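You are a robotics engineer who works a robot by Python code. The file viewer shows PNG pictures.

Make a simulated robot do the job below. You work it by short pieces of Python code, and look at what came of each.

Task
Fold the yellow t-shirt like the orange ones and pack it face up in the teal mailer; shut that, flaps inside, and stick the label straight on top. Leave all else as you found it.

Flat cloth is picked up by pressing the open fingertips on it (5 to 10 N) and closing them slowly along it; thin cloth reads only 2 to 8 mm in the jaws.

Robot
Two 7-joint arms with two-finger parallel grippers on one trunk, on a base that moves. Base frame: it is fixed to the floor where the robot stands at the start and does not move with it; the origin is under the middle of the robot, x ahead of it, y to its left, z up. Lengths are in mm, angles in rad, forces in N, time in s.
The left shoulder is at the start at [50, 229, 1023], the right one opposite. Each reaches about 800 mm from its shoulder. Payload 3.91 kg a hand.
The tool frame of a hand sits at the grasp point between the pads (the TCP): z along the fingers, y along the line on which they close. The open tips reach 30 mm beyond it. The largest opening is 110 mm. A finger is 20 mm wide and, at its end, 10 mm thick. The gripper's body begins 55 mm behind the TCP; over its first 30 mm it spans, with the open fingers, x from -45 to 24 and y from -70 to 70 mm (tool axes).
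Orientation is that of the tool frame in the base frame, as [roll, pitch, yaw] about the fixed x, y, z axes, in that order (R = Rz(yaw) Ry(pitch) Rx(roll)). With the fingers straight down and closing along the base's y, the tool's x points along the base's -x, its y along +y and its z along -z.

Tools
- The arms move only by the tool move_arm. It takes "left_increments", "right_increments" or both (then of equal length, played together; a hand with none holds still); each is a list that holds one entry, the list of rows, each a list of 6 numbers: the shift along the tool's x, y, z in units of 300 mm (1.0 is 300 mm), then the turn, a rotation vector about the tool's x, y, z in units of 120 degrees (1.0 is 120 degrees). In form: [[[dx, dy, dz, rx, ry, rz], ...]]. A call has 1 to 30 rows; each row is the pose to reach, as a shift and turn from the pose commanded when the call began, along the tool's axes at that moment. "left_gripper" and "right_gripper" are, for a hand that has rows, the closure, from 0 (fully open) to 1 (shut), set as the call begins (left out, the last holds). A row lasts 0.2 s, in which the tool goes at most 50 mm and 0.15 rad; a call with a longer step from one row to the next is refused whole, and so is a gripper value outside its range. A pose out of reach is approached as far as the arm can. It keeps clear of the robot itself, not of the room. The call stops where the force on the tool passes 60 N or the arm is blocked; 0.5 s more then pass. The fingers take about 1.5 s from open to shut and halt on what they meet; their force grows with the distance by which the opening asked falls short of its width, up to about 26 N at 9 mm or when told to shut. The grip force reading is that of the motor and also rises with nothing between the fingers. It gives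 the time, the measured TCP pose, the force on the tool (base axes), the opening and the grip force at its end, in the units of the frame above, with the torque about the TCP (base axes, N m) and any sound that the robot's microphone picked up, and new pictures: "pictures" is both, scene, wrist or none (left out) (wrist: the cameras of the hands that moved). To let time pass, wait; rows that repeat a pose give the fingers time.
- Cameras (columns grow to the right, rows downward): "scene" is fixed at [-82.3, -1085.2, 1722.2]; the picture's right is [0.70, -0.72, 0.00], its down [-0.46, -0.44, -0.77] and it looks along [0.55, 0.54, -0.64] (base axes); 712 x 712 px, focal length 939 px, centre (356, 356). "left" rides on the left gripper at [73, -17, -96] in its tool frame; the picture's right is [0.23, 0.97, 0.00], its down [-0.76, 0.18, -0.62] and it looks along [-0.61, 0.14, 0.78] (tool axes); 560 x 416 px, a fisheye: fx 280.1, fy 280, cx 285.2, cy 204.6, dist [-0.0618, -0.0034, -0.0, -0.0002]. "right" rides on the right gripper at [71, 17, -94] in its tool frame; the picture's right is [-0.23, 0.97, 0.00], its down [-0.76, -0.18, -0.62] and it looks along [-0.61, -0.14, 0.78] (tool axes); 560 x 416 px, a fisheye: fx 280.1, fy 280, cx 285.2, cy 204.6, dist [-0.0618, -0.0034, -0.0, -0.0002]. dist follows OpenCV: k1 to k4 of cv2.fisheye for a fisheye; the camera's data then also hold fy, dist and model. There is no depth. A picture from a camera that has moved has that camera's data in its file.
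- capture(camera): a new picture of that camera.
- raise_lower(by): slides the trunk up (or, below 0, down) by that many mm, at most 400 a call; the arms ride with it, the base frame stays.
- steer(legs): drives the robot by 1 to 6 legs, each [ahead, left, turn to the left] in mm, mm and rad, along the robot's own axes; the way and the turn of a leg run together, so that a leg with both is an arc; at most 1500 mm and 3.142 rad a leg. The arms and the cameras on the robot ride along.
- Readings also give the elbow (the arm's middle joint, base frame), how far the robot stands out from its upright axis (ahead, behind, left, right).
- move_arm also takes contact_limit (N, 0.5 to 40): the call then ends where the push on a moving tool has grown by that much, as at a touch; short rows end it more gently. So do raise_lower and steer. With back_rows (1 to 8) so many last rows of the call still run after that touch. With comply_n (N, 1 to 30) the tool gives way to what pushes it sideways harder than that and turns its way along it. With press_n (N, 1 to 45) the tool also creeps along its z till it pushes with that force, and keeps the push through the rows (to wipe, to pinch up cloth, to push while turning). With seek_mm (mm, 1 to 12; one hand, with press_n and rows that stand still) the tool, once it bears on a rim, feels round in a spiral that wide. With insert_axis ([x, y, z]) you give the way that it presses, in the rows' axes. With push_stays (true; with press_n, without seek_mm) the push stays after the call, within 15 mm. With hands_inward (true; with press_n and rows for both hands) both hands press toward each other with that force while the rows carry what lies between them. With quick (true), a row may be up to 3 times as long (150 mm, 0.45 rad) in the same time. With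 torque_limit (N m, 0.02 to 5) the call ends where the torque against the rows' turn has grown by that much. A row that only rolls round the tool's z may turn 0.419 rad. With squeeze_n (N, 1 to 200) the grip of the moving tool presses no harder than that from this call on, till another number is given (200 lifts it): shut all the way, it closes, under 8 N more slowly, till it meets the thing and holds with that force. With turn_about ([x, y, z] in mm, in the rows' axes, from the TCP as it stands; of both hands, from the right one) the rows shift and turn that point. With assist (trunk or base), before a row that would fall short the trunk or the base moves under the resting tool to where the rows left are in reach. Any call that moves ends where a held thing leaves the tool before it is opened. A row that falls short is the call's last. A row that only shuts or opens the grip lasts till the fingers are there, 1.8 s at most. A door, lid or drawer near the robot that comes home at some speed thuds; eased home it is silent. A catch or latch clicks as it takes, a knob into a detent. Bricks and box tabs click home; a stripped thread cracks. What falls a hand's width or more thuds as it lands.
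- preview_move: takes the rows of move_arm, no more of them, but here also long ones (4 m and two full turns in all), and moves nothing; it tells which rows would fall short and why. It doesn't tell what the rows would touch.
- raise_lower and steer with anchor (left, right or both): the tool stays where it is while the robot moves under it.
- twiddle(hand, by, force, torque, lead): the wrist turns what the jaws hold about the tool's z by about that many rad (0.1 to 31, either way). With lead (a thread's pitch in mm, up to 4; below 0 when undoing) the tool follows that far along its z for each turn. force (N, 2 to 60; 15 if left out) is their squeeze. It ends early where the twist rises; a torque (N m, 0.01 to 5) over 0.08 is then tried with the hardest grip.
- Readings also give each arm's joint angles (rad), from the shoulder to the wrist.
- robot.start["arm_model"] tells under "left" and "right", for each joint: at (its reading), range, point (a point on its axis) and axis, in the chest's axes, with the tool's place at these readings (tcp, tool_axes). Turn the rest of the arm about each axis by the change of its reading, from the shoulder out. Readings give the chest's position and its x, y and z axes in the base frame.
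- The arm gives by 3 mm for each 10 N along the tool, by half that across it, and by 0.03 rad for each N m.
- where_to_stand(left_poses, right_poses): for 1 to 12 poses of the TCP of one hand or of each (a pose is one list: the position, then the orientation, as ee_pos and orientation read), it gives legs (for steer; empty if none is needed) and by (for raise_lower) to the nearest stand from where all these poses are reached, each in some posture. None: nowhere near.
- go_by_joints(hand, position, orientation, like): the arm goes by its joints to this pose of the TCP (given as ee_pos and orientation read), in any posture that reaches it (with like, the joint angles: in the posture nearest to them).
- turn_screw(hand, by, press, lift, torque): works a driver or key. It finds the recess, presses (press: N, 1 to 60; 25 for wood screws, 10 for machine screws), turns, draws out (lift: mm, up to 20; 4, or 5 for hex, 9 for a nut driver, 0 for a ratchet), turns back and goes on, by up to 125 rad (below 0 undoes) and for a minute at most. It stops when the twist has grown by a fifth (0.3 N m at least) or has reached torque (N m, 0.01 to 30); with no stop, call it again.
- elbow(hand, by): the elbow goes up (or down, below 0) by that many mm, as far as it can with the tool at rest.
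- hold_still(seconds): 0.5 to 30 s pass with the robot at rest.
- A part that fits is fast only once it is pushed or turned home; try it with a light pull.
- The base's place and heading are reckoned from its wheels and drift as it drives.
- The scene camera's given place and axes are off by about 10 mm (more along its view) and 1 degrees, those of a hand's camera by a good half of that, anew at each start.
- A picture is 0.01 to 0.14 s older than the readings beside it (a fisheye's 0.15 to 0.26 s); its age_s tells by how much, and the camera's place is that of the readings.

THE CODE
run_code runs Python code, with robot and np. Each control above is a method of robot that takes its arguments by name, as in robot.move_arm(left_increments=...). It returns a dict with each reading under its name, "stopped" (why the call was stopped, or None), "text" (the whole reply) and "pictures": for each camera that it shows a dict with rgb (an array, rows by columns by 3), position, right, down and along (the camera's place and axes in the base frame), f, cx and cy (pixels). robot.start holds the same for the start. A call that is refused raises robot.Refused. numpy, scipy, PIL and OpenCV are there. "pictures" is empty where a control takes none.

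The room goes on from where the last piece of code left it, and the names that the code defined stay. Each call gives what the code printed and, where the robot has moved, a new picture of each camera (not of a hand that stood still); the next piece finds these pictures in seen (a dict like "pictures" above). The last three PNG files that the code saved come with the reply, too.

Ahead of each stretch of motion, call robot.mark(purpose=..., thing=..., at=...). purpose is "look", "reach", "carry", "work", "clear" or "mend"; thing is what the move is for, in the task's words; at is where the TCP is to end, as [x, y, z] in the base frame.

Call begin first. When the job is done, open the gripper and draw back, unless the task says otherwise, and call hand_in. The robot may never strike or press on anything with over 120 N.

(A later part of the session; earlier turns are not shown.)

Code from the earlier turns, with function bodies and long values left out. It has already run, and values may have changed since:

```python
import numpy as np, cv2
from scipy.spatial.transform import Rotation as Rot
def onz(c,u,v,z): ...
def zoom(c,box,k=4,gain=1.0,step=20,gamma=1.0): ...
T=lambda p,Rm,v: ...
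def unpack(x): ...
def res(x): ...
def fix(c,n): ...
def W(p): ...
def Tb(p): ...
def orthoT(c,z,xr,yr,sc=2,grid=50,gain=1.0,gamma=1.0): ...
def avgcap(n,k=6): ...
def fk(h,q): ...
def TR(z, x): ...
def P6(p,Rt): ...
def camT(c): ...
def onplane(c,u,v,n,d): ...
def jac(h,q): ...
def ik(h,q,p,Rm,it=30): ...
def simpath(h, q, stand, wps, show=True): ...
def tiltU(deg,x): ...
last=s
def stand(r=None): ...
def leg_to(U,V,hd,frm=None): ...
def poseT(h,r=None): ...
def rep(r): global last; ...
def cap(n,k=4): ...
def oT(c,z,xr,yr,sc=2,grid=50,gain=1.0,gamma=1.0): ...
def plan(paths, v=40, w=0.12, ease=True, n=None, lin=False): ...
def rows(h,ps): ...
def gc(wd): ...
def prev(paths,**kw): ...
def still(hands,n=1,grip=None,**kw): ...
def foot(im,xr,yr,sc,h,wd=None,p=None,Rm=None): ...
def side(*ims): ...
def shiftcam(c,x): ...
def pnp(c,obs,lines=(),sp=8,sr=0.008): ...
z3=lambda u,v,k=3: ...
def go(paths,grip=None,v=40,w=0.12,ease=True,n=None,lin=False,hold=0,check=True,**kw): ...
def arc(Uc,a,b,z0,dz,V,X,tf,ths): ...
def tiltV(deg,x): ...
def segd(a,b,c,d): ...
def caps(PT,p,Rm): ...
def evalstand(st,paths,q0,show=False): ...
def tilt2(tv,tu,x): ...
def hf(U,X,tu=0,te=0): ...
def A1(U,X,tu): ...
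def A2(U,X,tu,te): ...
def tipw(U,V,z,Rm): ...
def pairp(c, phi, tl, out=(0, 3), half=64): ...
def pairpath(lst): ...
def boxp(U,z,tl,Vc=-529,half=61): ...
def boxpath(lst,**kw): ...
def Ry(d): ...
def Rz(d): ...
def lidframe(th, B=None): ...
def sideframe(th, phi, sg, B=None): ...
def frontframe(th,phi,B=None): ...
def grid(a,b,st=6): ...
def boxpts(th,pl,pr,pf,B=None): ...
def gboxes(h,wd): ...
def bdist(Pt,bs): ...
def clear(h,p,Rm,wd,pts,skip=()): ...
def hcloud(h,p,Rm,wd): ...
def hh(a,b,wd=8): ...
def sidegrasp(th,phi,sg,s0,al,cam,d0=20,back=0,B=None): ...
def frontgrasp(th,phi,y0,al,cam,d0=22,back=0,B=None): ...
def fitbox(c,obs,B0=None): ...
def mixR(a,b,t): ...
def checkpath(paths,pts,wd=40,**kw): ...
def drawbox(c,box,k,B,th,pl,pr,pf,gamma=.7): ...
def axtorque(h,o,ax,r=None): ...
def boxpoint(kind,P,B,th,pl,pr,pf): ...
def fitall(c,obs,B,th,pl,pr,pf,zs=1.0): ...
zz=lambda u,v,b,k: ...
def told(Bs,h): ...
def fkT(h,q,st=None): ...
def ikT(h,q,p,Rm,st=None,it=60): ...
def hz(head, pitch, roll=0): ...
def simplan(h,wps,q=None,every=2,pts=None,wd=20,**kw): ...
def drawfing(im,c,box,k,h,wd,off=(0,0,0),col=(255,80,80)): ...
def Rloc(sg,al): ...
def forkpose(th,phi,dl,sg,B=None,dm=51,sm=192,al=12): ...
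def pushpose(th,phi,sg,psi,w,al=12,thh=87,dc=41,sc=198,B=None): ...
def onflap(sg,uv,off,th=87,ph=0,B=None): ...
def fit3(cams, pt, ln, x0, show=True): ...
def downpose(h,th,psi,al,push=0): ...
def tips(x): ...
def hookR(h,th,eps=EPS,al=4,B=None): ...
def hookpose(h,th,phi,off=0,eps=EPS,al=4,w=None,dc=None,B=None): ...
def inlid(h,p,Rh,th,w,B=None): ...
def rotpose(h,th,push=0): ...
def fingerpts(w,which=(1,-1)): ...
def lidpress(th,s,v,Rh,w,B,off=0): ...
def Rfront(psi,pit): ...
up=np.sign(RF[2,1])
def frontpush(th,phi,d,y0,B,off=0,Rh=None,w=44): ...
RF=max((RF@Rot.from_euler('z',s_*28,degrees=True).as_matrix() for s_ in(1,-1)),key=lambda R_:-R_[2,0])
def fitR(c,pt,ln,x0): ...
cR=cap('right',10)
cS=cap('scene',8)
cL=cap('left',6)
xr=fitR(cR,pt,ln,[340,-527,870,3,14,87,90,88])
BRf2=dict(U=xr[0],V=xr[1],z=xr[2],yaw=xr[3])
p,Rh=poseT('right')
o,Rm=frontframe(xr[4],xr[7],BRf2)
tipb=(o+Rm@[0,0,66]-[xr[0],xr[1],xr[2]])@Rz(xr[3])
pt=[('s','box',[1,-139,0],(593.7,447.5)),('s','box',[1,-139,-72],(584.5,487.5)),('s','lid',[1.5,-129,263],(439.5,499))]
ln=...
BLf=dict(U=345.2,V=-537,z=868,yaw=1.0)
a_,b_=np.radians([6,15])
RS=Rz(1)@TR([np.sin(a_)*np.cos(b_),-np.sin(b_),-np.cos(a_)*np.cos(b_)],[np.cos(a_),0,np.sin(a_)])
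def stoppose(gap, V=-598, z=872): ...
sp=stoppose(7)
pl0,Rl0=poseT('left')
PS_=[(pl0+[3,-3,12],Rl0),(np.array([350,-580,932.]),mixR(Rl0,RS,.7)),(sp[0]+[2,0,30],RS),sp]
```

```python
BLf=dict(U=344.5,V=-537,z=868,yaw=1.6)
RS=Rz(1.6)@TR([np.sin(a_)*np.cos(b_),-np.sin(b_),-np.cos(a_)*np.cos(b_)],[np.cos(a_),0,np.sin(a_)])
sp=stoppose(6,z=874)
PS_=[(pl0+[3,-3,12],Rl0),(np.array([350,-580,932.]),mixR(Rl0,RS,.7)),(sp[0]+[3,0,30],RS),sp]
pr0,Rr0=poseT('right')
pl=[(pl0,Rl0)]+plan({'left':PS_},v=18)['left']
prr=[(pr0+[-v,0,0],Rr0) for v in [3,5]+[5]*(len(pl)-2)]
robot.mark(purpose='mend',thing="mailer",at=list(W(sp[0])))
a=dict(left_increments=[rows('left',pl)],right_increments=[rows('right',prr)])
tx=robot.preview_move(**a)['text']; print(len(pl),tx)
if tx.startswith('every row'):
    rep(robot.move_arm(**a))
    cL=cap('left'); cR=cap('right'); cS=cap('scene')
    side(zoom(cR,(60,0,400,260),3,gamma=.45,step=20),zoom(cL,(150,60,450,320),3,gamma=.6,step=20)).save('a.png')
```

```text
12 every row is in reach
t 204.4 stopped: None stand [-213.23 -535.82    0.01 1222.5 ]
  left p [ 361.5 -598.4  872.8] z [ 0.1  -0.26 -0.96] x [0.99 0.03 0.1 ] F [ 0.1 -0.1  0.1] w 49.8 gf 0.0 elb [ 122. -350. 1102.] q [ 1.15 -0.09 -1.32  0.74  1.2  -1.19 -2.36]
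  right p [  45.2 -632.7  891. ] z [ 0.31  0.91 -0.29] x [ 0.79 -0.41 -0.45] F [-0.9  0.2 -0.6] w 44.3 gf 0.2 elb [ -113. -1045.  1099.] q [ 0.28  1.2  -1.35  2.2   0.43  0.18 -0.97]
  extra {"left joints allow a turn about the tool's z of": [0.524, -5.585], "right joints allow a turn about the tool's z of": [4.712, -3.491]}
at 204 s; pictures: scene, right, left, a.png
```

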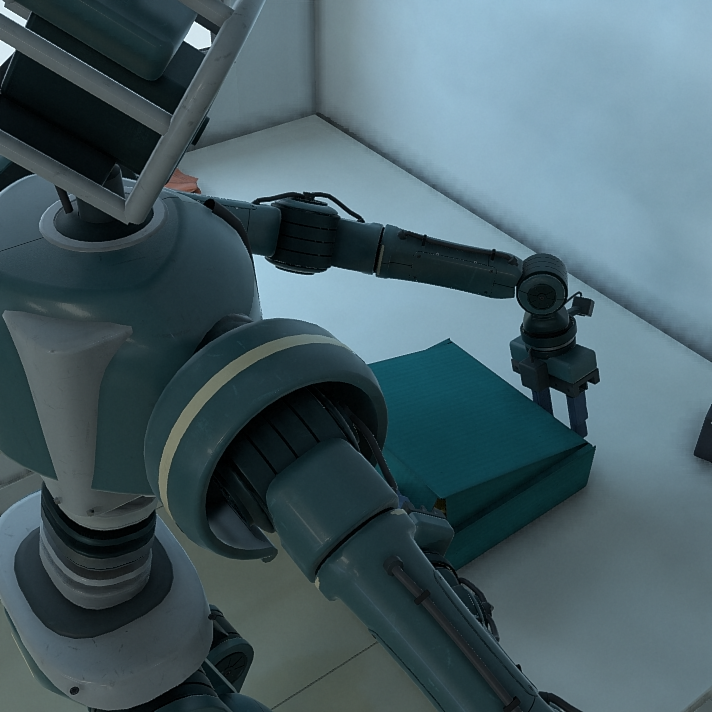

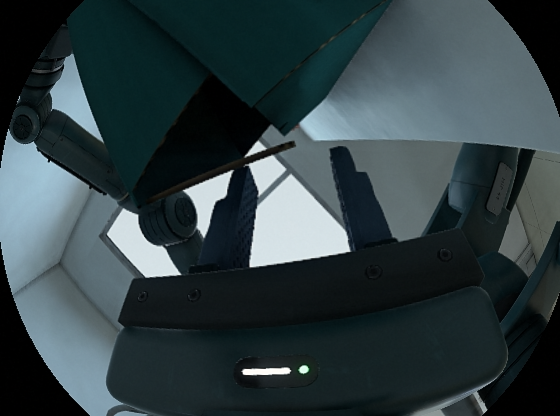

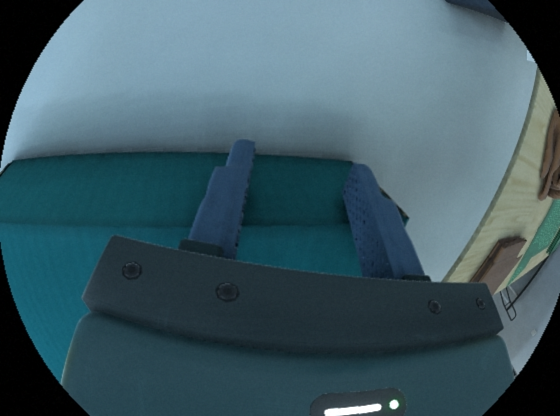

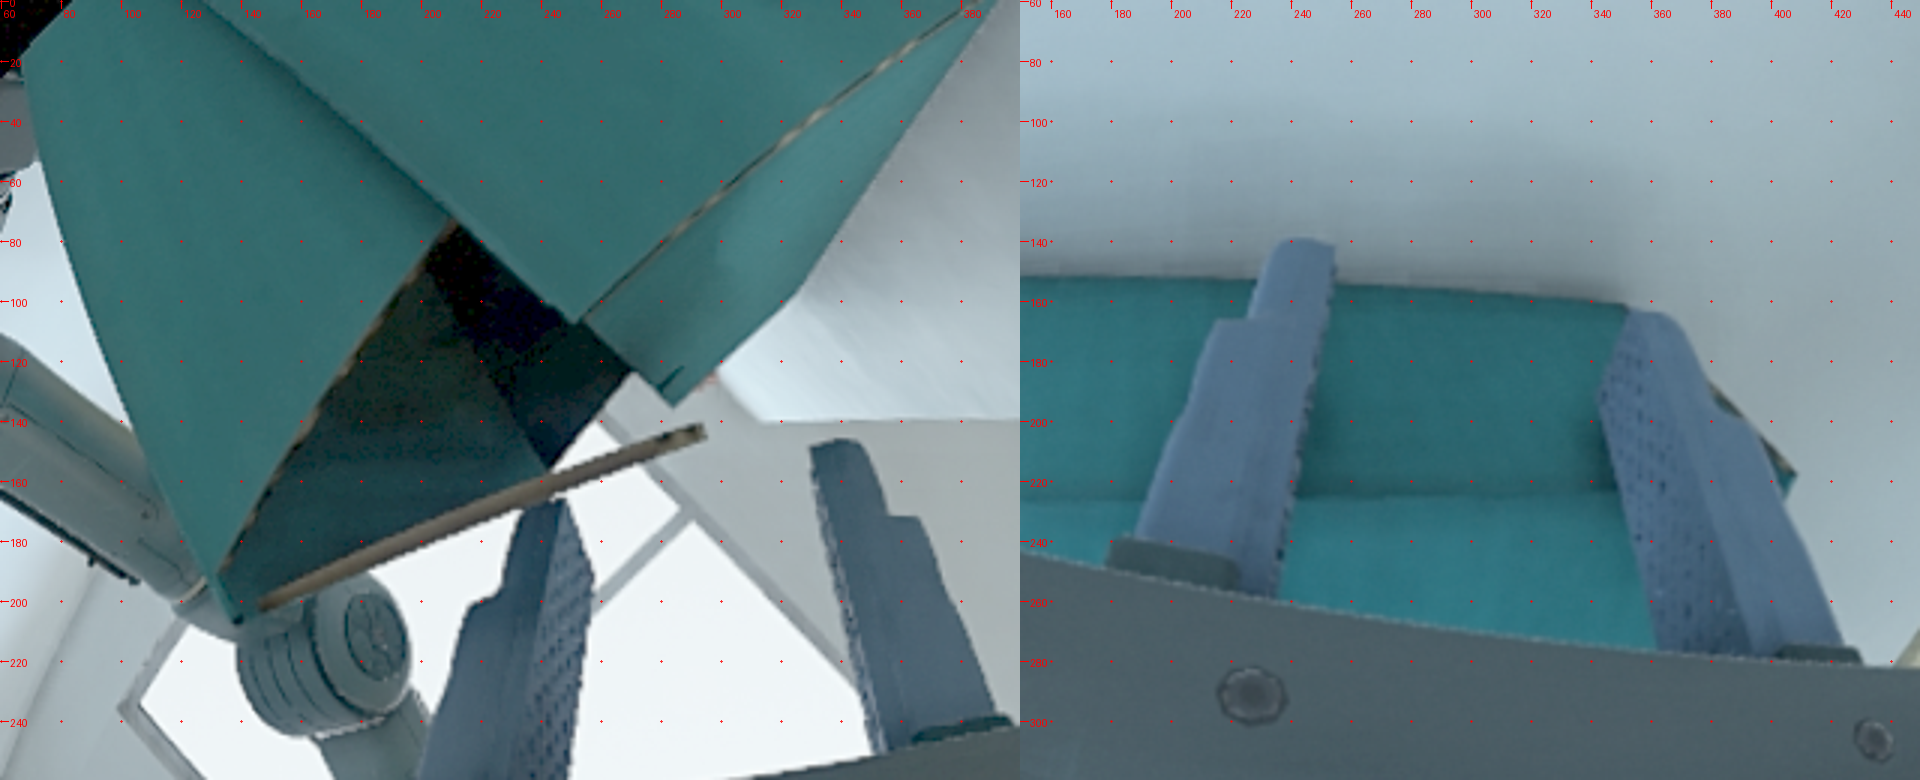

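```python
pt=[('lid',[0,-129,263],(138.5,207.5)),('box',[-265,-139,1],(252.5,107)),('box',[-266,139,-71],(326,96)),('box',[-266,139,1],(284,135.5)),('F',[0,0,66],(294,143))]
ln=[('F',[0,-123,0],[0,-123,50],[(160,196),(200,180),(250,160)]),('lid',[1.5,-129,0],[1.5,-129,262],[(67,20),(85,90),(115,165)]),
    ('box',[0,-139,1],[-265,-139,1],[(128,0),(180,43),(230,88)]),('box',[-263.5,-139,0],[-263.5,-139,-70],[(290,71),(330,39),(375,6)])]
xr=fitR(cR,pt,ln,[345,-527,870,1.5,14,87,90,78])
BRf2=dict(U=xr[0],V=xr[1],z=xr[2],yaw=xr[3])
p,Rh=poseT('right'); o,Rm=frontframe(xr[4],xr[7],BRf2); cc=(p+Rh@[8,up*30,28]-o)@Rm; print('contact corner in flap frame',np.round(cc,1))
print('tip in box frame',np.round((o+Rm@[0,0,66]-[xr[0],xr[1],xr[2]])@Rz(xr[3]),1))
pl0,Rl0=poseT('left')
for uv,z in[((160,151.5),797.5),((300,156.5),797.5),((350,161),797.5),((160,227),869.5),((260,224.5),869.5),((345,223),869.5)]:
    P=onz(cL,*uv,z); print(uv,np.round(P,1),'gap',round(-((P-pl0)@Rl0[:,0])-10,1))
```

```text
[ 345.5 -525.1  870.2    1.7   13.6   87.    90.    79.7] [ 3.3  1.1  0.9  2.4 -1.1  1.7  1.6 -1.3 -1.4  0.3 -1.5 -0.1  0.1 -0.8 -1.   0.2  0.7  0.9  0.7  1.3  2.3  2.1]
contact corner in flap frame [  4.5 -74.9  32. ]
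tip in box frame [-281.4    0.     1.4]
(160, 151.5) [ 349.2 -531.2  797.5] gap 8.1
(300, 156.5) [ 351.8 -625.4  797.5] gap 7.9
(350, 161) [ 352.7 -666.5  797.5] gap 8.1
(160, 227) [ 346.4 -538.8  869.5] gap 3.8
(260, 224.5) [ 348.5 -582.2  869.5] gap 2.8
(345, 223) [ 349.2 -625.2  869.5] gap 3.2
at 204 s; pictures: none, as the robot has not moved
```

```python
B1=dict(BRf2,U=BRf2['U']-1.5+1.0); B2=dict(BRf2,U=BRf2['U']-2.5+1.0)   # +1: the fit has the tip 1 mm off the face
y0=cc[1]; d0=32
PF=[frontpush(13.8,84,d0,y0,B1,Rh=RF),frontpush(15.3,87,d0,y0,B2,Rh=RF),frontpush(16.8,90,d0,y0,B2,Rh=RF),frontpush(17.2,99,d0,y0,B2,Rh=RF),frontpush(17.2,109,d0,y0,B2,Rh=RF)]
print([np.round(a[0],1) for a in PF], poseT('right')[0])
PLf=[(pl0+[-v,0,0],Rl0) for v in(4.5,6,6,6,6)]
robot.mark(purpose='work',thing="mailer's front flap",at=list(W(PF[-1][0])))
go({'left':PLf,'right':PF},v=4.5,contact_limit=7)
cL=cap('left'); cR=cap('right'); cS=cap('scene')
zoom(cR,(60,0,400,300),4,gamma=.45,step=20).save('a.png')
```

```text
[array([  47.9, -632.5,  890.2]), array([  49.3, -632.5,  896.5]), array([  52. , -632.4,  902.8]), array([  57.1, -632.2,  903. ]), array([  62.6, -632.1,  902.1])] [  45.199 -632.697  891.   ]
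t 206.6 stopped: stopped in row 9 (right hand): the force on the tool changed by as much as was asked; the commanded pose now lies on the row's line, as far along as the tool got stand [-213.23 -535.82    0.01 1222.5 ]
  left p [ 359.1 -597.4  873. ] z [ 0.11 -0.25 -0.96] x [0.99 0.03 0.11] F [ 3.3 -0.1 -0.4] w 49.8 gf 0.8 elb [ 122. -345. 1100.] q [ 1.15 -0.08 -1.33  0.77  1.18 -1.19 -2.34]
  right p [  53.9 -632.4  904. ] z [ 0.31  0.91 -0.29] x [ 0.8  -0.41 -0.44] F [-3.7  0.1  0.4] w 44.1 gf 0.1 elb [ -107. -1047.  1106.] q [ 0.34  1.22 -1.37  2.22  0.42  0.16 -0.92]
  extra {"left joints allow a turn about the tool's z of": [0.698, -5.585], "right joints allow a turn about the tool's z of": [4.712, -3.665], 'stopped in row 9 (right hand)': "the force on the tool changed by as much as was asked; the commanded pose now lies on the row's line, as far along as the tool got"}
at 207 s; pictures: scene, right, a.png
```

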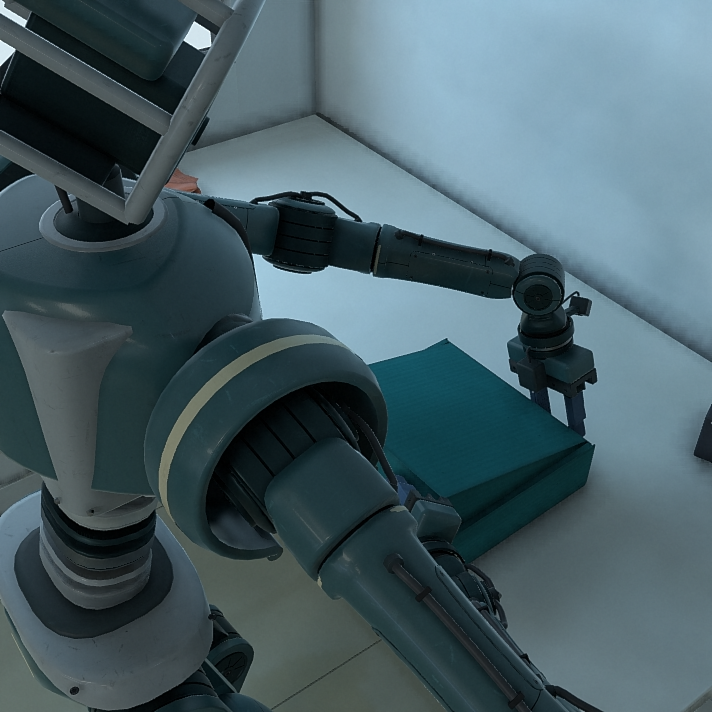

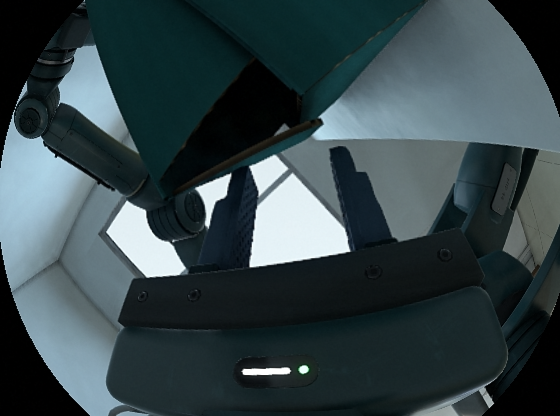

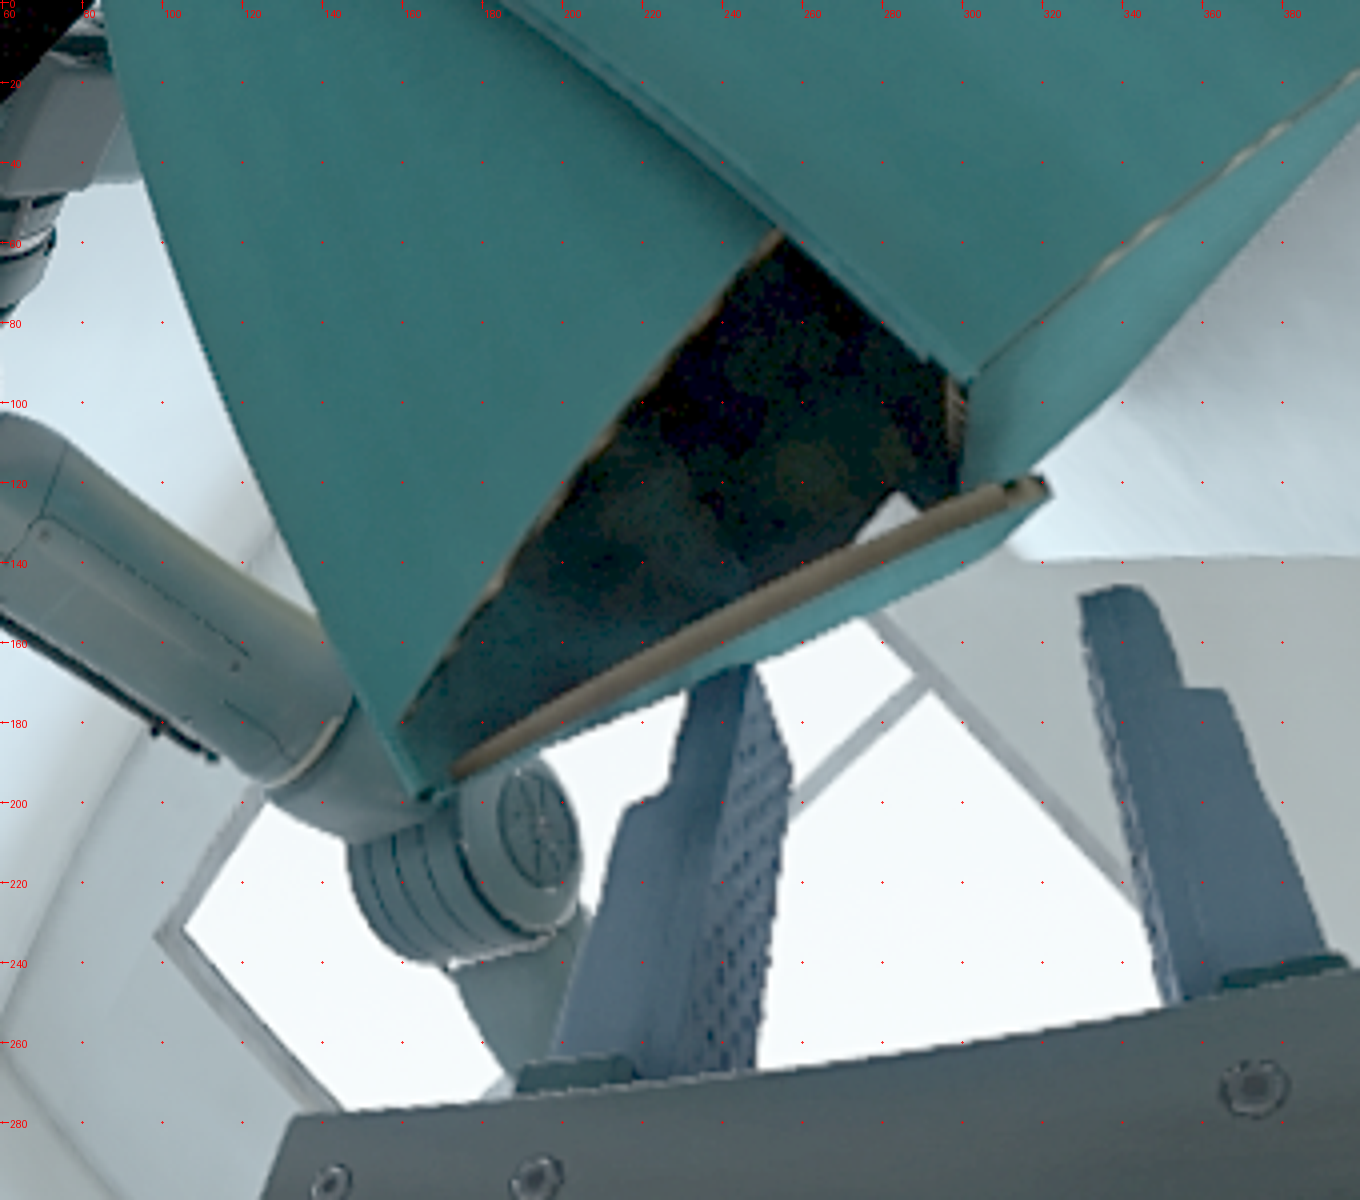

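```python
pt=[('lid',[0,-129,263],(164.5,199)),('box',[-265,-139,1],(301.5,94)),('box',[-266,139,-71],(340,97)),('F',[0,-105,66],(320.5,120)),('F',[1.5,105,66],(307,138))]
ln=[('F',[0,-123,0],[0,-123,50],[(180,188),(240,158),(290,131)]),('lid',[1.5,-129,0],[1.5,-129,262],[(86,10),(110,88),(140,155)]),
    ('box',[0,-139,1],[-265,-139,1],[(189,0),(240,42),(280,76)]),('box',[-263.5,-139,0],[-263.5,-139,-70],[(320,78),(360,48),(398,18)])]
xr=fitR(cR,pt,ln,[344,-527,870,1.5,13.5,87,90,90])
B3=dict(U=xr[0],V=xr[1],z=xr[2],yaw=xr[3]); TH3=xr[4]
def cpose(u,z,y,w,Rh=None,B=None):
    B=B or B3; Rh=RF if Rh is None else Rh
    return np.array([B['U'],B['V'],B['z']])+Rz(B['yaw'])@[u,y,z]-Rh@[10,up*(w/2+10),30],Rh
p,Rh=poseT('right'); print('corner now',np.round((p+Rh@[10,up*32,30]-[B3['U'],B3['V'],B3['z']])@Rz(B3['yaw']),1))
def fdense(th,ph,B):
    o,Rm=frontframe(th,ph,B); ys=np.arange(-123,-40,1.5); dm=np.where(ys<-103,46+np.sqrt(np.clip(400-(ys+103)**2,0,None)),66)
    return o+np.array([[xx,y,d_-k] for y,d_ in zip(ys,dm) for k in(0,3,8,15,25,35,45) for xx in(-1.5,1.5)])@Rm.T
for th in(TH3,18):
    Fp=fdense(th,69,B3)
    print(th,[(z,clear('right',*cpose(-283,z,-85,0),0,{'F':Fp})['F']) for z in range(-16,26,3)])
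print(hcloud('right',*cpose(-283,-11,-85,0),0)[:,2].min())
```

```text
[ 344.  -523.7  869.9    2.8   13.6   87.    90.    87.1] [ 3.9  2.4  1.   2.6 -1.1  1.5 -1.1  0.  -0.9 -0.7 -3.7  0.1 -0.7 -0.3 -0.1 -0.3  0.3  2.   0.8  2.2  4.2  2.7]
corner now [-260.   -70.1   48.1]
13.581657046296867 [(-16, 9), (-13, 7), (-10, 4), (-7, 2), (-4, 0), (-1, 0), (2, 0), (5, 0), (8, 0), (11, 0), (14, 0), (17, 0), (20, 0), (23, 0)]
18 [(-16, 29), (-13, 27), (-10, 24), (-7, 21), (-4, 19), (-1, 16), (2, 14), (5, 11), (8, 9), (11, 6), (14, 4), (17, 1), (20, 0), (23, 0)]
809.9141971043751
at 207 s; pictures: none, as the robot has not moved
```

```python
RF2=Rfront(19,21); RF2=max((RF2@Rot.from_euler('z',s_*28,degrees=True).as_matrix() for s_ in(1,-1)),key=lambda R_:-R_[2,0])
def hookF(th,phi,B,off=0,d=41,y0=-76,w=44,Rh=None):
    Rh=RF if Rh is None else Rh
    o,Rm=frontframe(th,phi,B); n=Rm[:,0]; c=Rh@[8,-up*(w/2+2),28]
    C=fingerpts(w,(-up,))@Rh.T
    return o+Rm@[3.5+off+c@n-(C@n).min(),y0,d]-c,Rh
pre=hookF(18,69,B3,off=9)
pr0,Rr0=poseT('right')
P6=[(pr0+[-16,0,-3],RF),cpose(-304,8,-83,0,RF2),cpose(-301,-10,-85,0,RF2),cpose(-283,-9.5,-85,0,RF2),cpose(-281,6,-85,0,RF2),cpose(-280,19,-85,0,RF2),cpose(-303,21,-85,0,RF2),(pre[0]+[-6,-2,-8],RF),pre]
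print([np.round(a[0]) for a in P6])
for th,seg in((TH3,P6[1:4]),(18,P6[5:])):
    Fp=fdense(th,69,B3); print([(clear('right',*a,0,{'F':Fp,'rim':boxpts(th,89,89,69,B3)['rim']}),round(hcloud('right',*a,0)[:,2].min())) for a in seg])
o,Rm=lidframe(18,B3)
for ph,off in((69,9),(69,0),(88,0),(106,0)):
    a=hookF(18,ph,B3,off=off); print(ph,[np.round((a[0]+RF@[xx,up*y,30]-o)@Rm,1) for xx,y in((10,22),(-10,22),(10,-22),(10,-32))])
prev({'right':P6},v=10)
```

```text
[array([  38., -632.,  901.]), array([  22., -645.,  885.]), array([  25., -647.,  867.]), array([  43., -646.,  867.]), array([  45., -646.,  883.]), array([  46., -646.,  896.]), array([  23., -647.,  898.]), array([  54., -635.,  951.]), array([  60., -633.,  959.])]
[({'F': 11, 'rim': 41}, 836), ({'F': 14, 'rim': 38}, 818), ({'F': 2, 'rim': 21}, 819)]
[({'F': 0, 'rim': 24}, 847), ({'F': 15, 'rim': 44}, 849), ({'F': 11, 'rim': 62}, 898), ({'F': 11, 'rim': 69}, 906)]
69 [array([ 10.2, -72.1, 275.2]), array([ 14. , -63. , 292.6]), array([-32.3, -75. , 285.9]), array([-42. , -75.7, 288.4])]
69 [array([  7. , -72.1, 266.8]), array([ 10.8, -63. , 284.2]), array([-35.5, -75. , 277.5]), array([-45.2, -75.7, 280. ])]
88 [array([  2.9, -72.1, 253.1]), array([  6.7, -63. , 270.5]), array([-39.6, -75. , 263.8]), array([-49.3, -75.7, 266.3])]
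106 [array([  3.4, -72.1, 240.2]), array([  7.2, -63. , 257.6]), array([-39.2, -75. , 251. ]), array([-48.8, -75.7, 253.4])]
rows 23
every row is in reach
at 207 s; pictures: scene
```

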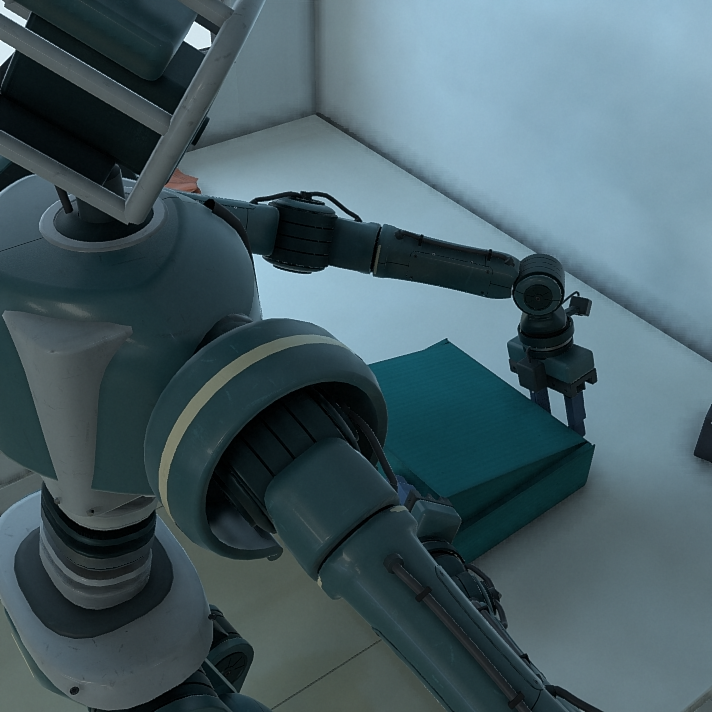

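```python
pre=hookF(17.2,69,B3,off=10)
P6=[(pr0+[-16,0,-3],RF),cpose(-304,8,-83,0,RF2),cpose(-301,-10,-85,0,RF2),cpose(-283,-9.5,-85,0,RF2),cpose(-281.5,4,-85,0,RF2),cpose(-280.5,15,-85,0,RF2),cpose(-303,17,-85,0,RF2),(pre[0]+[-8,-2,-10],RF),pre]
robot.mark(purpose='mend',thing="mailer's lid",at=list(W(pre[0])))
go({'right':P6},v=9,grip={'right':0},lin=True)
cL=cap('left'); cR=cap('right'); cS=cap('scene')
zoom(cR,(60,0,460,300),4,gamma=.45,step=20).save('a.png')
```

```text
t 211.9 stopped: None stand [-213.23 -535.82    0.01 1222.5 ]
  left p [ 358.4 -597.6  873.2] z [ 0.11 -0.25 -0.96] x [0.99 0.03 0.11] F [ 0.7  0.1 -0.2] w 49.8 gf 0.4 elb [ 122. -345. 1100.] q [ 1.15 -0.08 -1.33  0.78  1.18 -1.19 -2.34]
  right p [  59.9 -633.3  955.8] z [ 0.32  0.9  -0.29] x [ 0.78 -0.42 -0.45] F [-0.8 -0.3 -1.3] w 0.0 gf 21.0 elb [ -109. -1057.  1134.] q [ 0.41  1.31 -1.33  2.38  0.44  0.07 -0.82]
  extra {"right joints allow a turn about the tool's z of": [4.712, -3.84]}
at 212 s; pictures: scene, right, a.png
```

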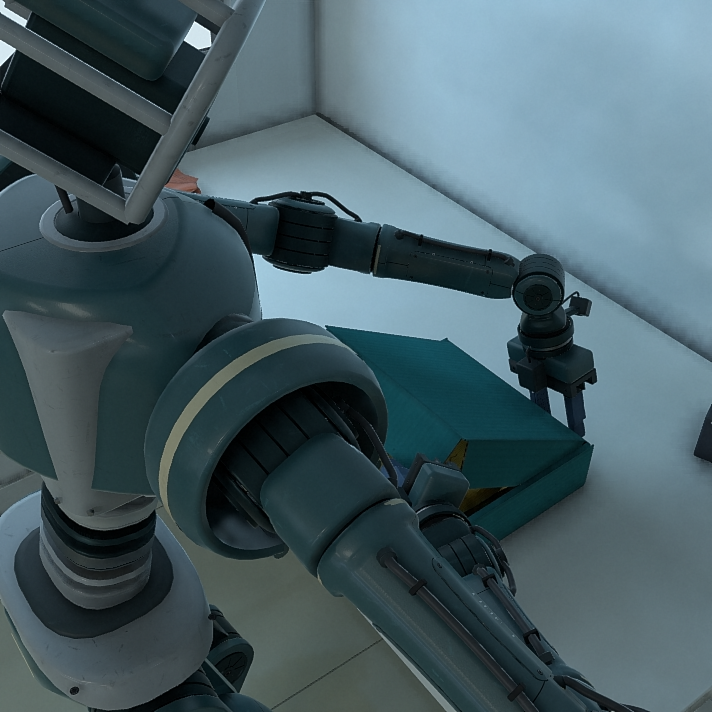

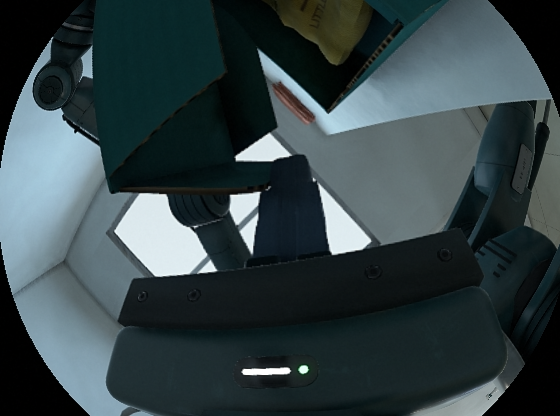

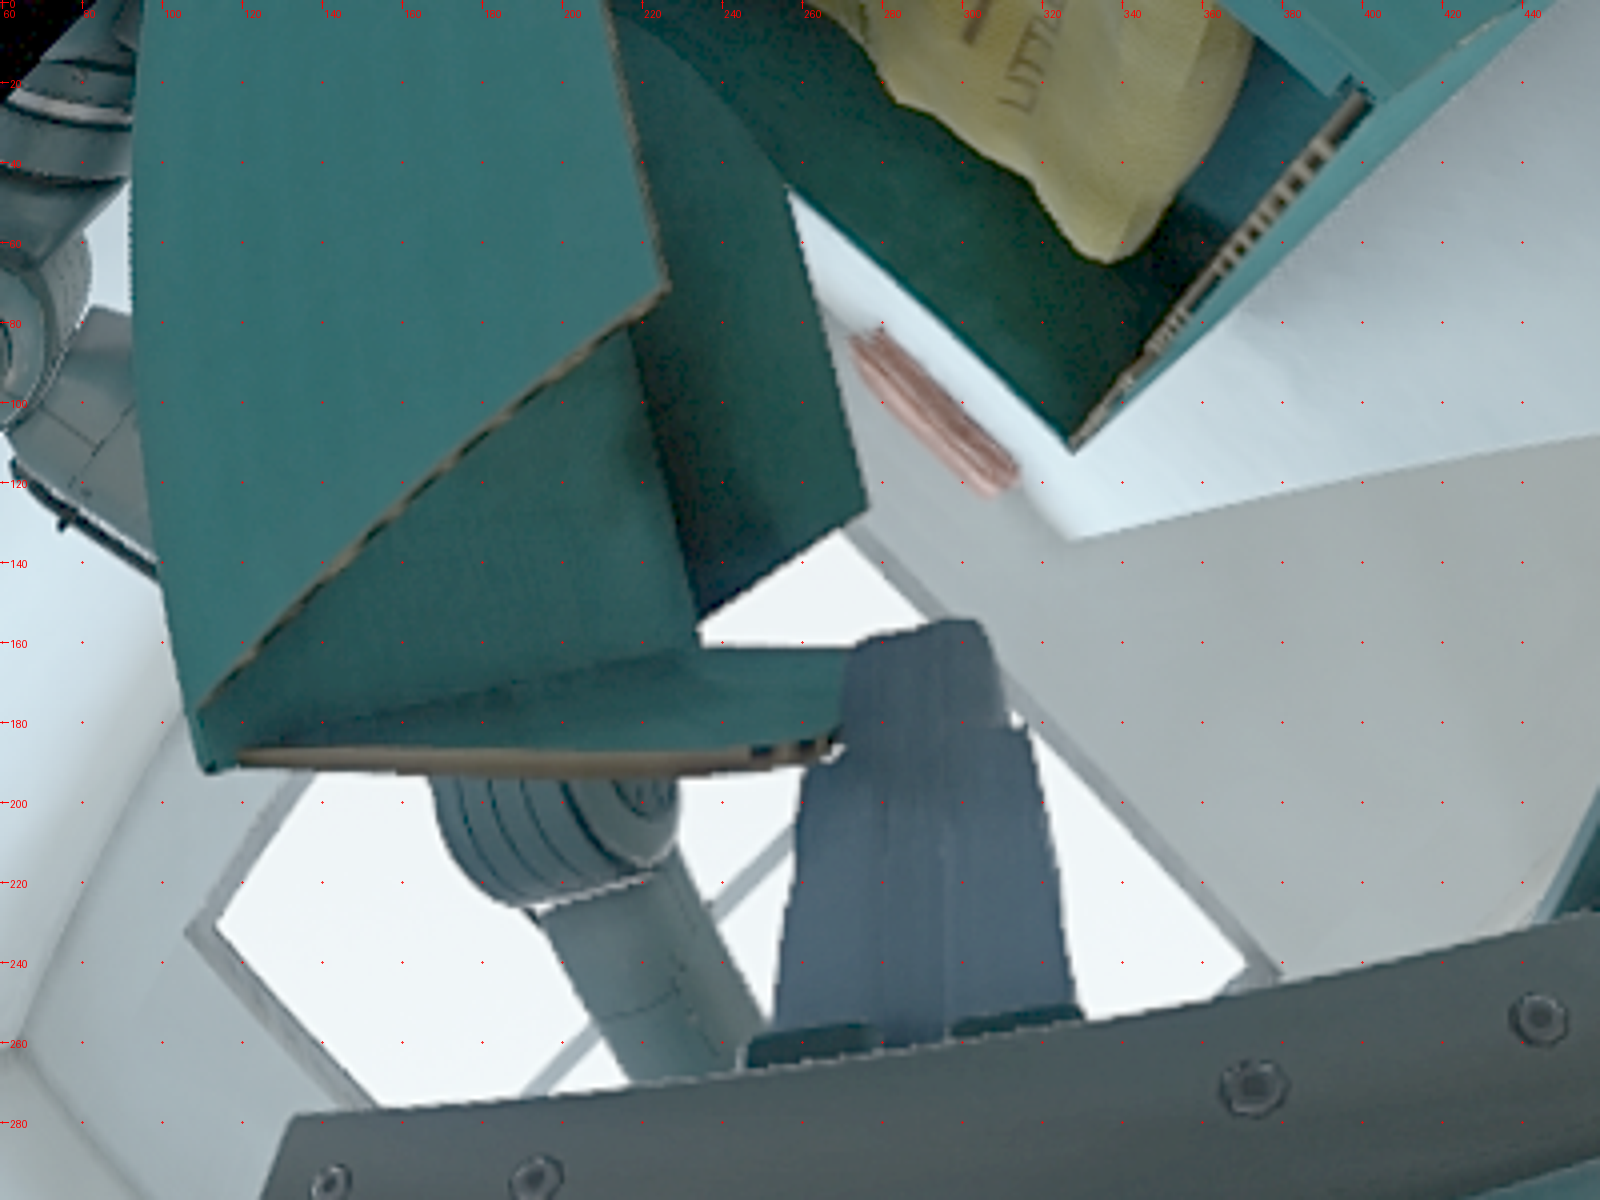

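```python
pt=[('lid',[0,-129,263],(111,192)),('lid',[-1.5,127,261],(234.5,161)),('R',[0,-63,230],(226,72)),('L',[0,63,230],(276.5,126.5)),
    ('box',[-265,-139,1],(403,24)),('box',[-266,139,1],(327.5,112.5)),('F',[0,-105,66],(268,185))]
ln=[('F',[0,-123,0],[0,-123,50],[(140,188.5),(200,190),(235,190)]),('lid',[1.5,-129,0],[1.5,-129,262],[(94,5),(92.5,80),(101,155)]),
    ('box',[0,131,1],[-265,131,1],[(257,47),(290,77)])]
xr=fitR(cR,pt,ln,[344,-524,870,2.5,29,87,90,64])
B3=dict(U=xr[0],V=xr[1],z=xr[2],yaw=xr[3]); TH3=xr[4]
p,Rh=poseT('right'); print('corner now',np.round((p+Rh@[10,up*10,30]-[B3['U'],B3['V'],B3['z']])@Rz(B3['yaw']),1))
o,Rm=frontframe(xr[4],xr[7],B3); print('tip in box frame',np.round((o+Rm@[0,0,66]-[xr[0],xr[1],xr[2]])@Rz(xr[3]),1))
drawbox(cR,(60,0,460,300),3,B3,*xr[4:],gamma=.5).save('a.png')
zoom(cS,(310,310,620,590),4,gamma=.55,step=10).save('b.png')
```

```text
[ 346.6 -523.4  873.1    2.6   29.7   84.3   95.3   74.6] [ 1.9  1.9  3.5 -2.2 -0.  -0.8  1.6 -3.  -1.1  0.5  1.7  0.1 -2.8 -0.5 -1.   0.1 -0.4 -0.4 -1.   0.3  1.8  2.7]
corner now [-267.6  -74.3   77.8]
tip in box frame [-274.3   -0.    83.3]
at 212 s; pictures: a.png, b.png
```

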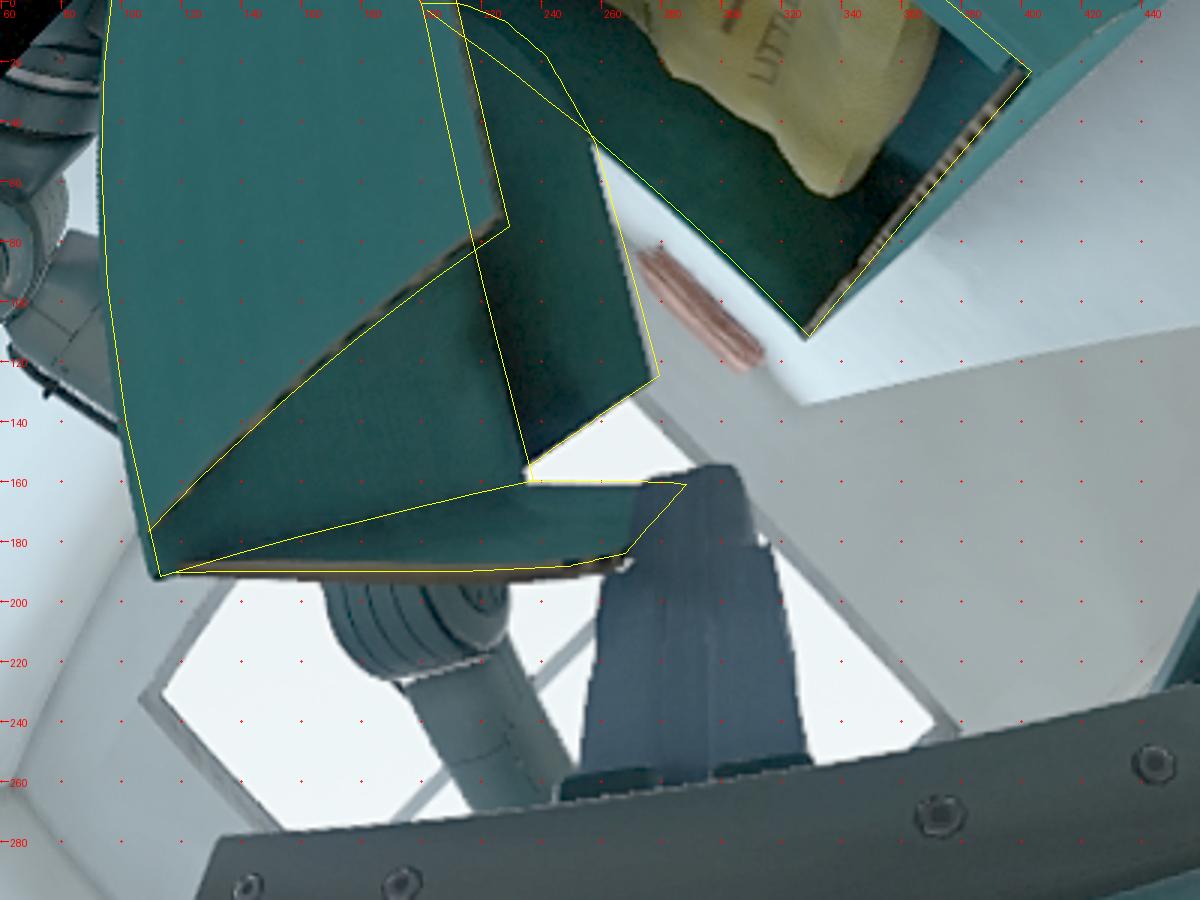

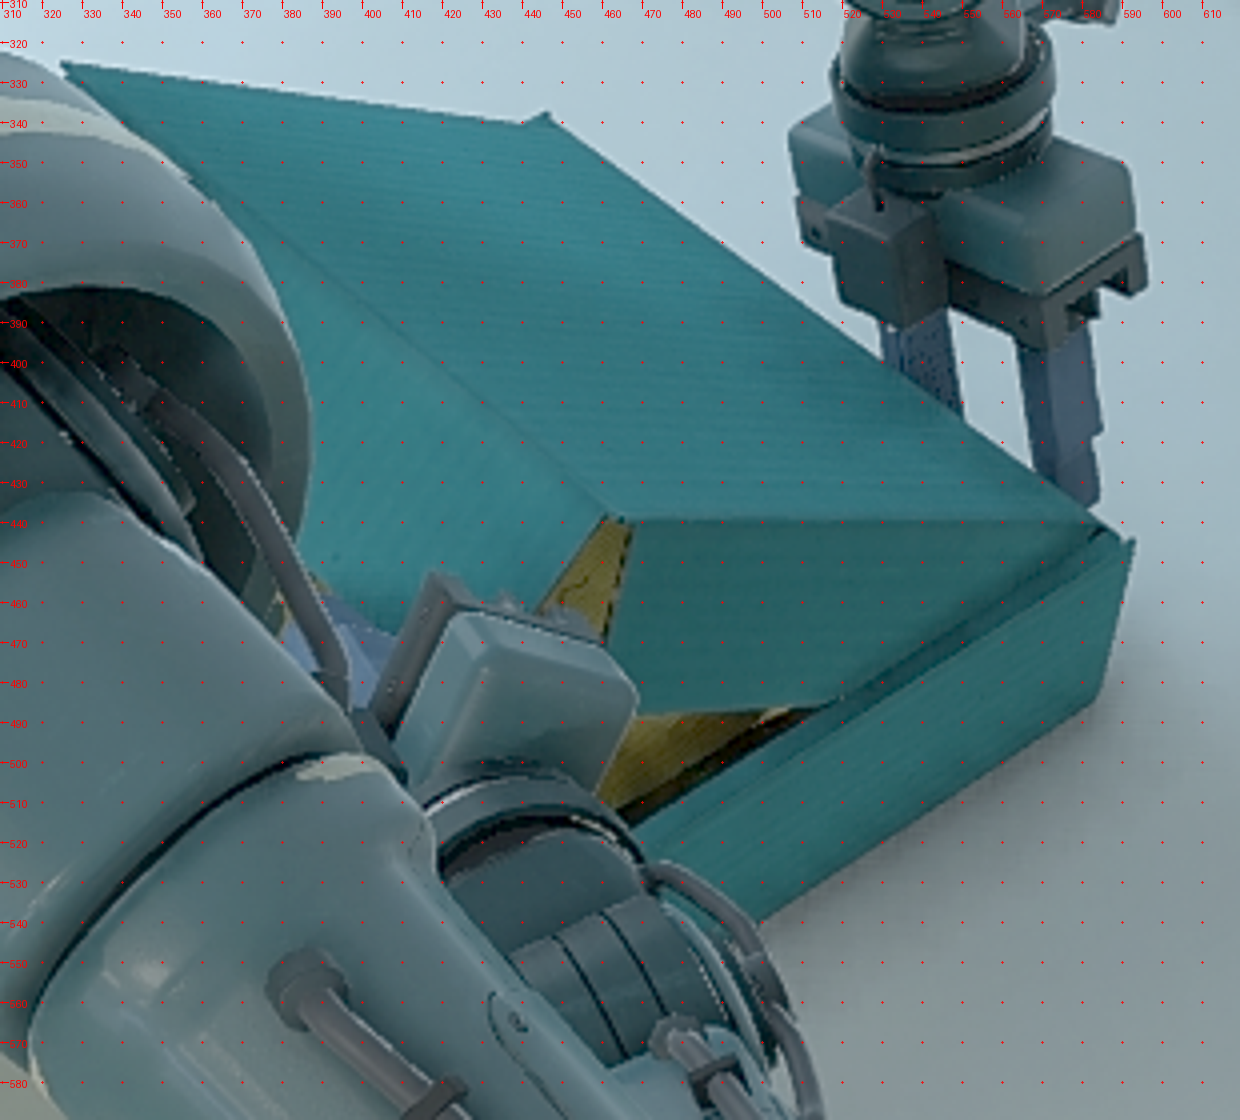

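```python
RF3=Rfront(19,17); RF3=max((RF3@Rot.from_euler('z',s_*32,degrees=True).as_matrix() for s_ in(1,-1)),key=lambda R_:-R_[2,0])
def Rhook(th,B): return lidframe(th,B)[1]@lidframe(17.5,B)[1].T@RF3
pr0,Rr0=poseT('right')
pre=hookF(TH3,69,B3,off=11,Rh=Rhook(TH3,B3))
P7=[(pr0+[-5,0,-8],Rr0),(pr0+[-26,0,-9],Rr0),(pr0+[-40,0,10],mixR(Rr0,pre[1],.4)),(pre[0]+[-16,0,-14],mixR(Rr0,pre[1],.85)),pre]
print([np.round(a[0]) for a in P7])
for ph in(69,60):
    Fp=fdense(TH3,ph,B3); print([clear('right',*a,0,{'F':Fp})['F'] for a in plan({'right':P7},v=6)['right']])
PH_=[hookF(th,ph,B3,Rh=Rhook(th,B3)) for th,ph in((TH3,70),(TH3-.3,82),(28,92),(25,101),(21,107),(16,107),(12,106))]
simpath('right',last['right_joint angles'],stand(),P7+PH_)
for a,(th,ph) in zip(PH_,((TH3,70),(TH3-.3,82),(28,92),(25,101),(21,107),(16,107),(12,106))):
    o,Rm=lidframe(th,B3); print(round(th,1),ph,[np.round((a[0]+a[1]@[xx,up*y,30]-o)@Rm,1) for xx,y in((10,22),(10,-22))],clear('right',*a,44,boxpts(th,89,89,ph,B3)))
prev({'right':P7+PH_},v=10)
```

```text
[array([  55., -633.,  948.]), array([  34., -633.,  947.]), array([  20., -633.,  966.]), array([  72., -632., 1006.]), array([  88., -632., 1020.])]
[0, 2, 7, 11, 16, 20, 24, 27, 28, 29, 28, 26, 23, 21, 19, 17, 15, 13, 12, 11, 11, 10, 10, 11, 11, 11, 12]
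[2, 6, 11, 14, 18, 21, 24, 25, 26, 26, 25, 21, 17, 12, 9, 7, 5, 3, 2, 2, 3, 2, 4, 5, 6, 7, 7]
r [  55. -633.  948.] err 0.0 q [ 0.39  1.29 -1.33  2.35  0.43  0.08 -0.83] elb [ -113. -1056.  1128.] wr [  -6. -805. 1003.]
r [  34. -633.  947.] err 0.0 q [ 0.19  1.3  -1.19  2.39  0.44  0.07 -0.92] elb [ -131. -1058.  1126.] wr [ -27. -805. 1002.]
r [  20. -633.  966.] err 0.0 q [ 0.25  1.37 -1.23  2.48  0.5   0.02 -0.84] elb [ -132. -1064.  1145.] wr [ -35. -805. 1027.]
r [  72. -632. 1006.] err 0.0 q [ 1.41  1.33 -2.13  2.46  0.64  0.03 -0.53] elb [  -69. -1060.  1197.] wr [  23. -803. 1072.]
r [  88. -632. 1020.] err 0.0 q [ 1.7   1.27 -2.34  2.44  0.66  0.07 -0.41] elb [  -52. -1055.  1222.] wr [  42. -803. 1088.]
r [  95. -631. 1011.] err 0.0 q [ 1.64  1.25 -2.3   2.4   0.67  0.08 -0.43] elb [  -45. -1052.  1217.] wr [  49. -802. 1079.]
r [ 100. -631. 1003.] err 0.0 q [ 1.58  1.23 -2.26  2.37  0.68  0.09 -0.45] elb [  -41. -1051.  1211.] wr [  54. -802. 1071.]
r [ 103. -631.  992.] err 0.0 q [ 1.47  1.23 -2.17  2.35  0.68  0.1  -0.5 ] elb [  -41. -1050.  1199.] wr [  55. -802. 1059.]
r [ 103. -631.  977.] err 0.0 q [ 1.26  1.24 -2.01  2.31  0.68  0.1  -0.62] elb [  -48. -1050.  1178.] wr [  51. -802. 1040.]
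r [ 100. -631.  958.] err 0.0 q [ 1.02  1.23 -1.83  2.27  0.69  0.12 -0.78] elb [  -58. -1049.  1155.] wr [  45. -803. 1017.]
r [  94. -631.  936.] err 0.0 q [ 0.77  1.22 -1.66  2.23  0.71  0.16 -0.97] elb [  -71. -1047.  1131.] wr [  33. -803.  990.]
r [  90. -631.  918.] err 0.0 q [ 0.64  1.19 -1.58  2.18  0.71  0.2  -1.1 ] elb [  -79. -1044.  1114.] wr [  25. -803.  967.]
29.7 70 [array([  5.5, -73.5, 262.5]), array([-36.2, -75.1, 276.3])] {'lid': 6, 'L': 195, 'R': 33, 'F': 1, 'rim': 99}
29.4 82 [array([  2.7, -73.5, 254.2]), array([-39.1, -75.1, 268. ])] {'lid': 3, 'L': 194, 'R': 26, 'F': 1, 'rim': 91}
28 92 [array([  1.7, -73.5, 247.1]), array([-40.1, -75.1, 260.9])] {'lid': 2, 'L': 193, 'R': 20, 'F': 1, 'rim': 81}
25 101 [array([  1.9, -73.5, 240.7]), array([-39.9, -75.1, 254.4])] {'lid': 3, 'L': 193, 'R': 16, 'F': 1, 'rim': 65}
21 107 [array([  2.6, -73.5, 236.4]), array([-39.2, -75.1, 250.2])] {'lid': 3, 'L': 193, 'R': 14, 'F': 1, 'rim': 47}
16 107 [array([  2.6, -73.5, 236.4]), array([-39.2, -75.1, 250.2])] {'lid': 3, 'L': 193, 'R': 14, 'F': 1, 'rim': 24}
12 106 [array([  2.4, -73.5, 237.1]), array([-39.4, -75.1, 250.9])] {'lid': 2, 'L': 193, 'R': 14, 'F': 1, 'rim': 7}
rows 28
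every row is in reach
at 212 s; pictures: scene
```

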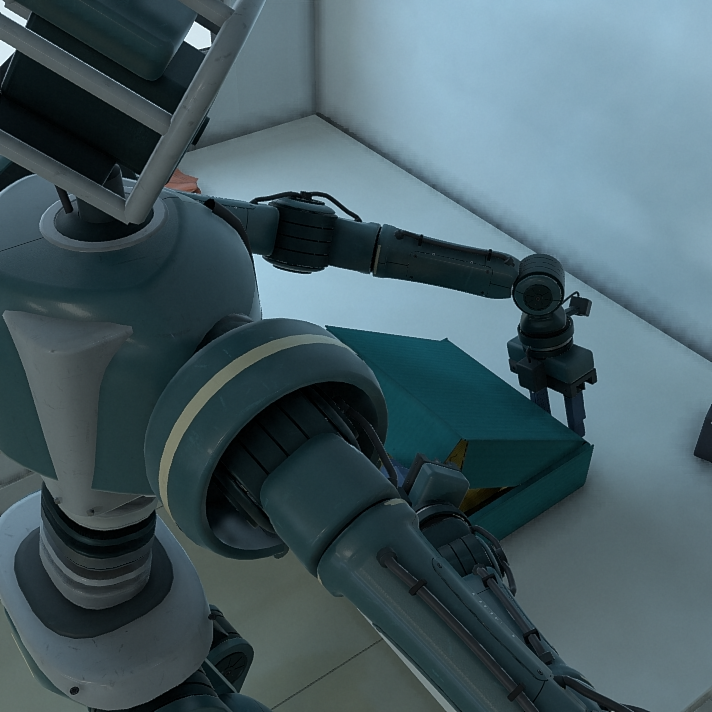

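```python
Rp=Rfront(13,11); Rp=max((Rp@Rot.from_euler('z',s_*36,degrees=True).as_matrix() for s_ in(1,-1)),key=lambda R_:-R_[2,0])
P7=[(pr0+[-5,0,-8],Rr0),(pr0+[-26,0,-9],mixR(Rr0,Rp,.3)),(pr0+[-38,0,10],mixR(Rr0,Rp,.85)),(np.array([42,-632,998.]),Rp),(pre[0]+[-15,0,0],mixR(Rp,pre[1],.75)),pre]
for ph in(69,60):
    Fp=fdense(TH3,ph,B3); cl=[clear('right',*a,0,{'F':Fp})['F'] for a in plan({'right':P7},v=6)['right']]; print(cl)
assert min(cl[3:])>=6
robot.mark(purpose='mend',thing="mailer's front flap",at=list(W(pre[0])))
go({'right':P7},v=13)
cL=cap('left'); cR=cap('right'); cS=cap('scene')
drawbox(cR,(60,0,460,300),4,B3,TH3,85,94,69,gamma=.5).save('a.png')
```

```text
[0, 2, 8, 12, 16, 21, 25, 26, 27, 28, 28, 27, 27, 27, 27, 26, 26, 26, 26, 27, 26, 25, 23, 19, 15, 13, 12]
[2, 6, 11, 14, 18, 22, 24, 25, 25, 24, 22, 20, 18, 17, 17, 17, 16, 16, 17, 18, 18, 18, 16, 14, 10, 8, 7]
t 215.3 stopped: None stand [-213.23 -535.82    0.01 1222.5 ]
  left p [ 358.3 -597.7  873.2] z [ 0.11 -0.25 -0.96] x [0.99 0.03 0.11] F [ 0.1 -0.1 -0.2] w 49.8 gf 0.0 elb [ 122. -345. 1100.] q [ 1.15 -0.08 -1.33  0.78  1.18 -1.19 -2.33]
  right p [  88.5 -631.  1019.6] z [ 0.24  0.9  -0.36] x [ 0.63 -0.43 -0.65] F [-0.2  0.3 -0.9] w 0.0 gf 20.2 elb [  -59. -1058.  1210.] q [ 1.56  1.32 -2.2   2.46 -0.17  0.05  0.4 ]
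  extra {"right joints allow a turn about the tool's z of": [4.014, -4.538]}
at 215 s; pictures: scene, right, a.png
```

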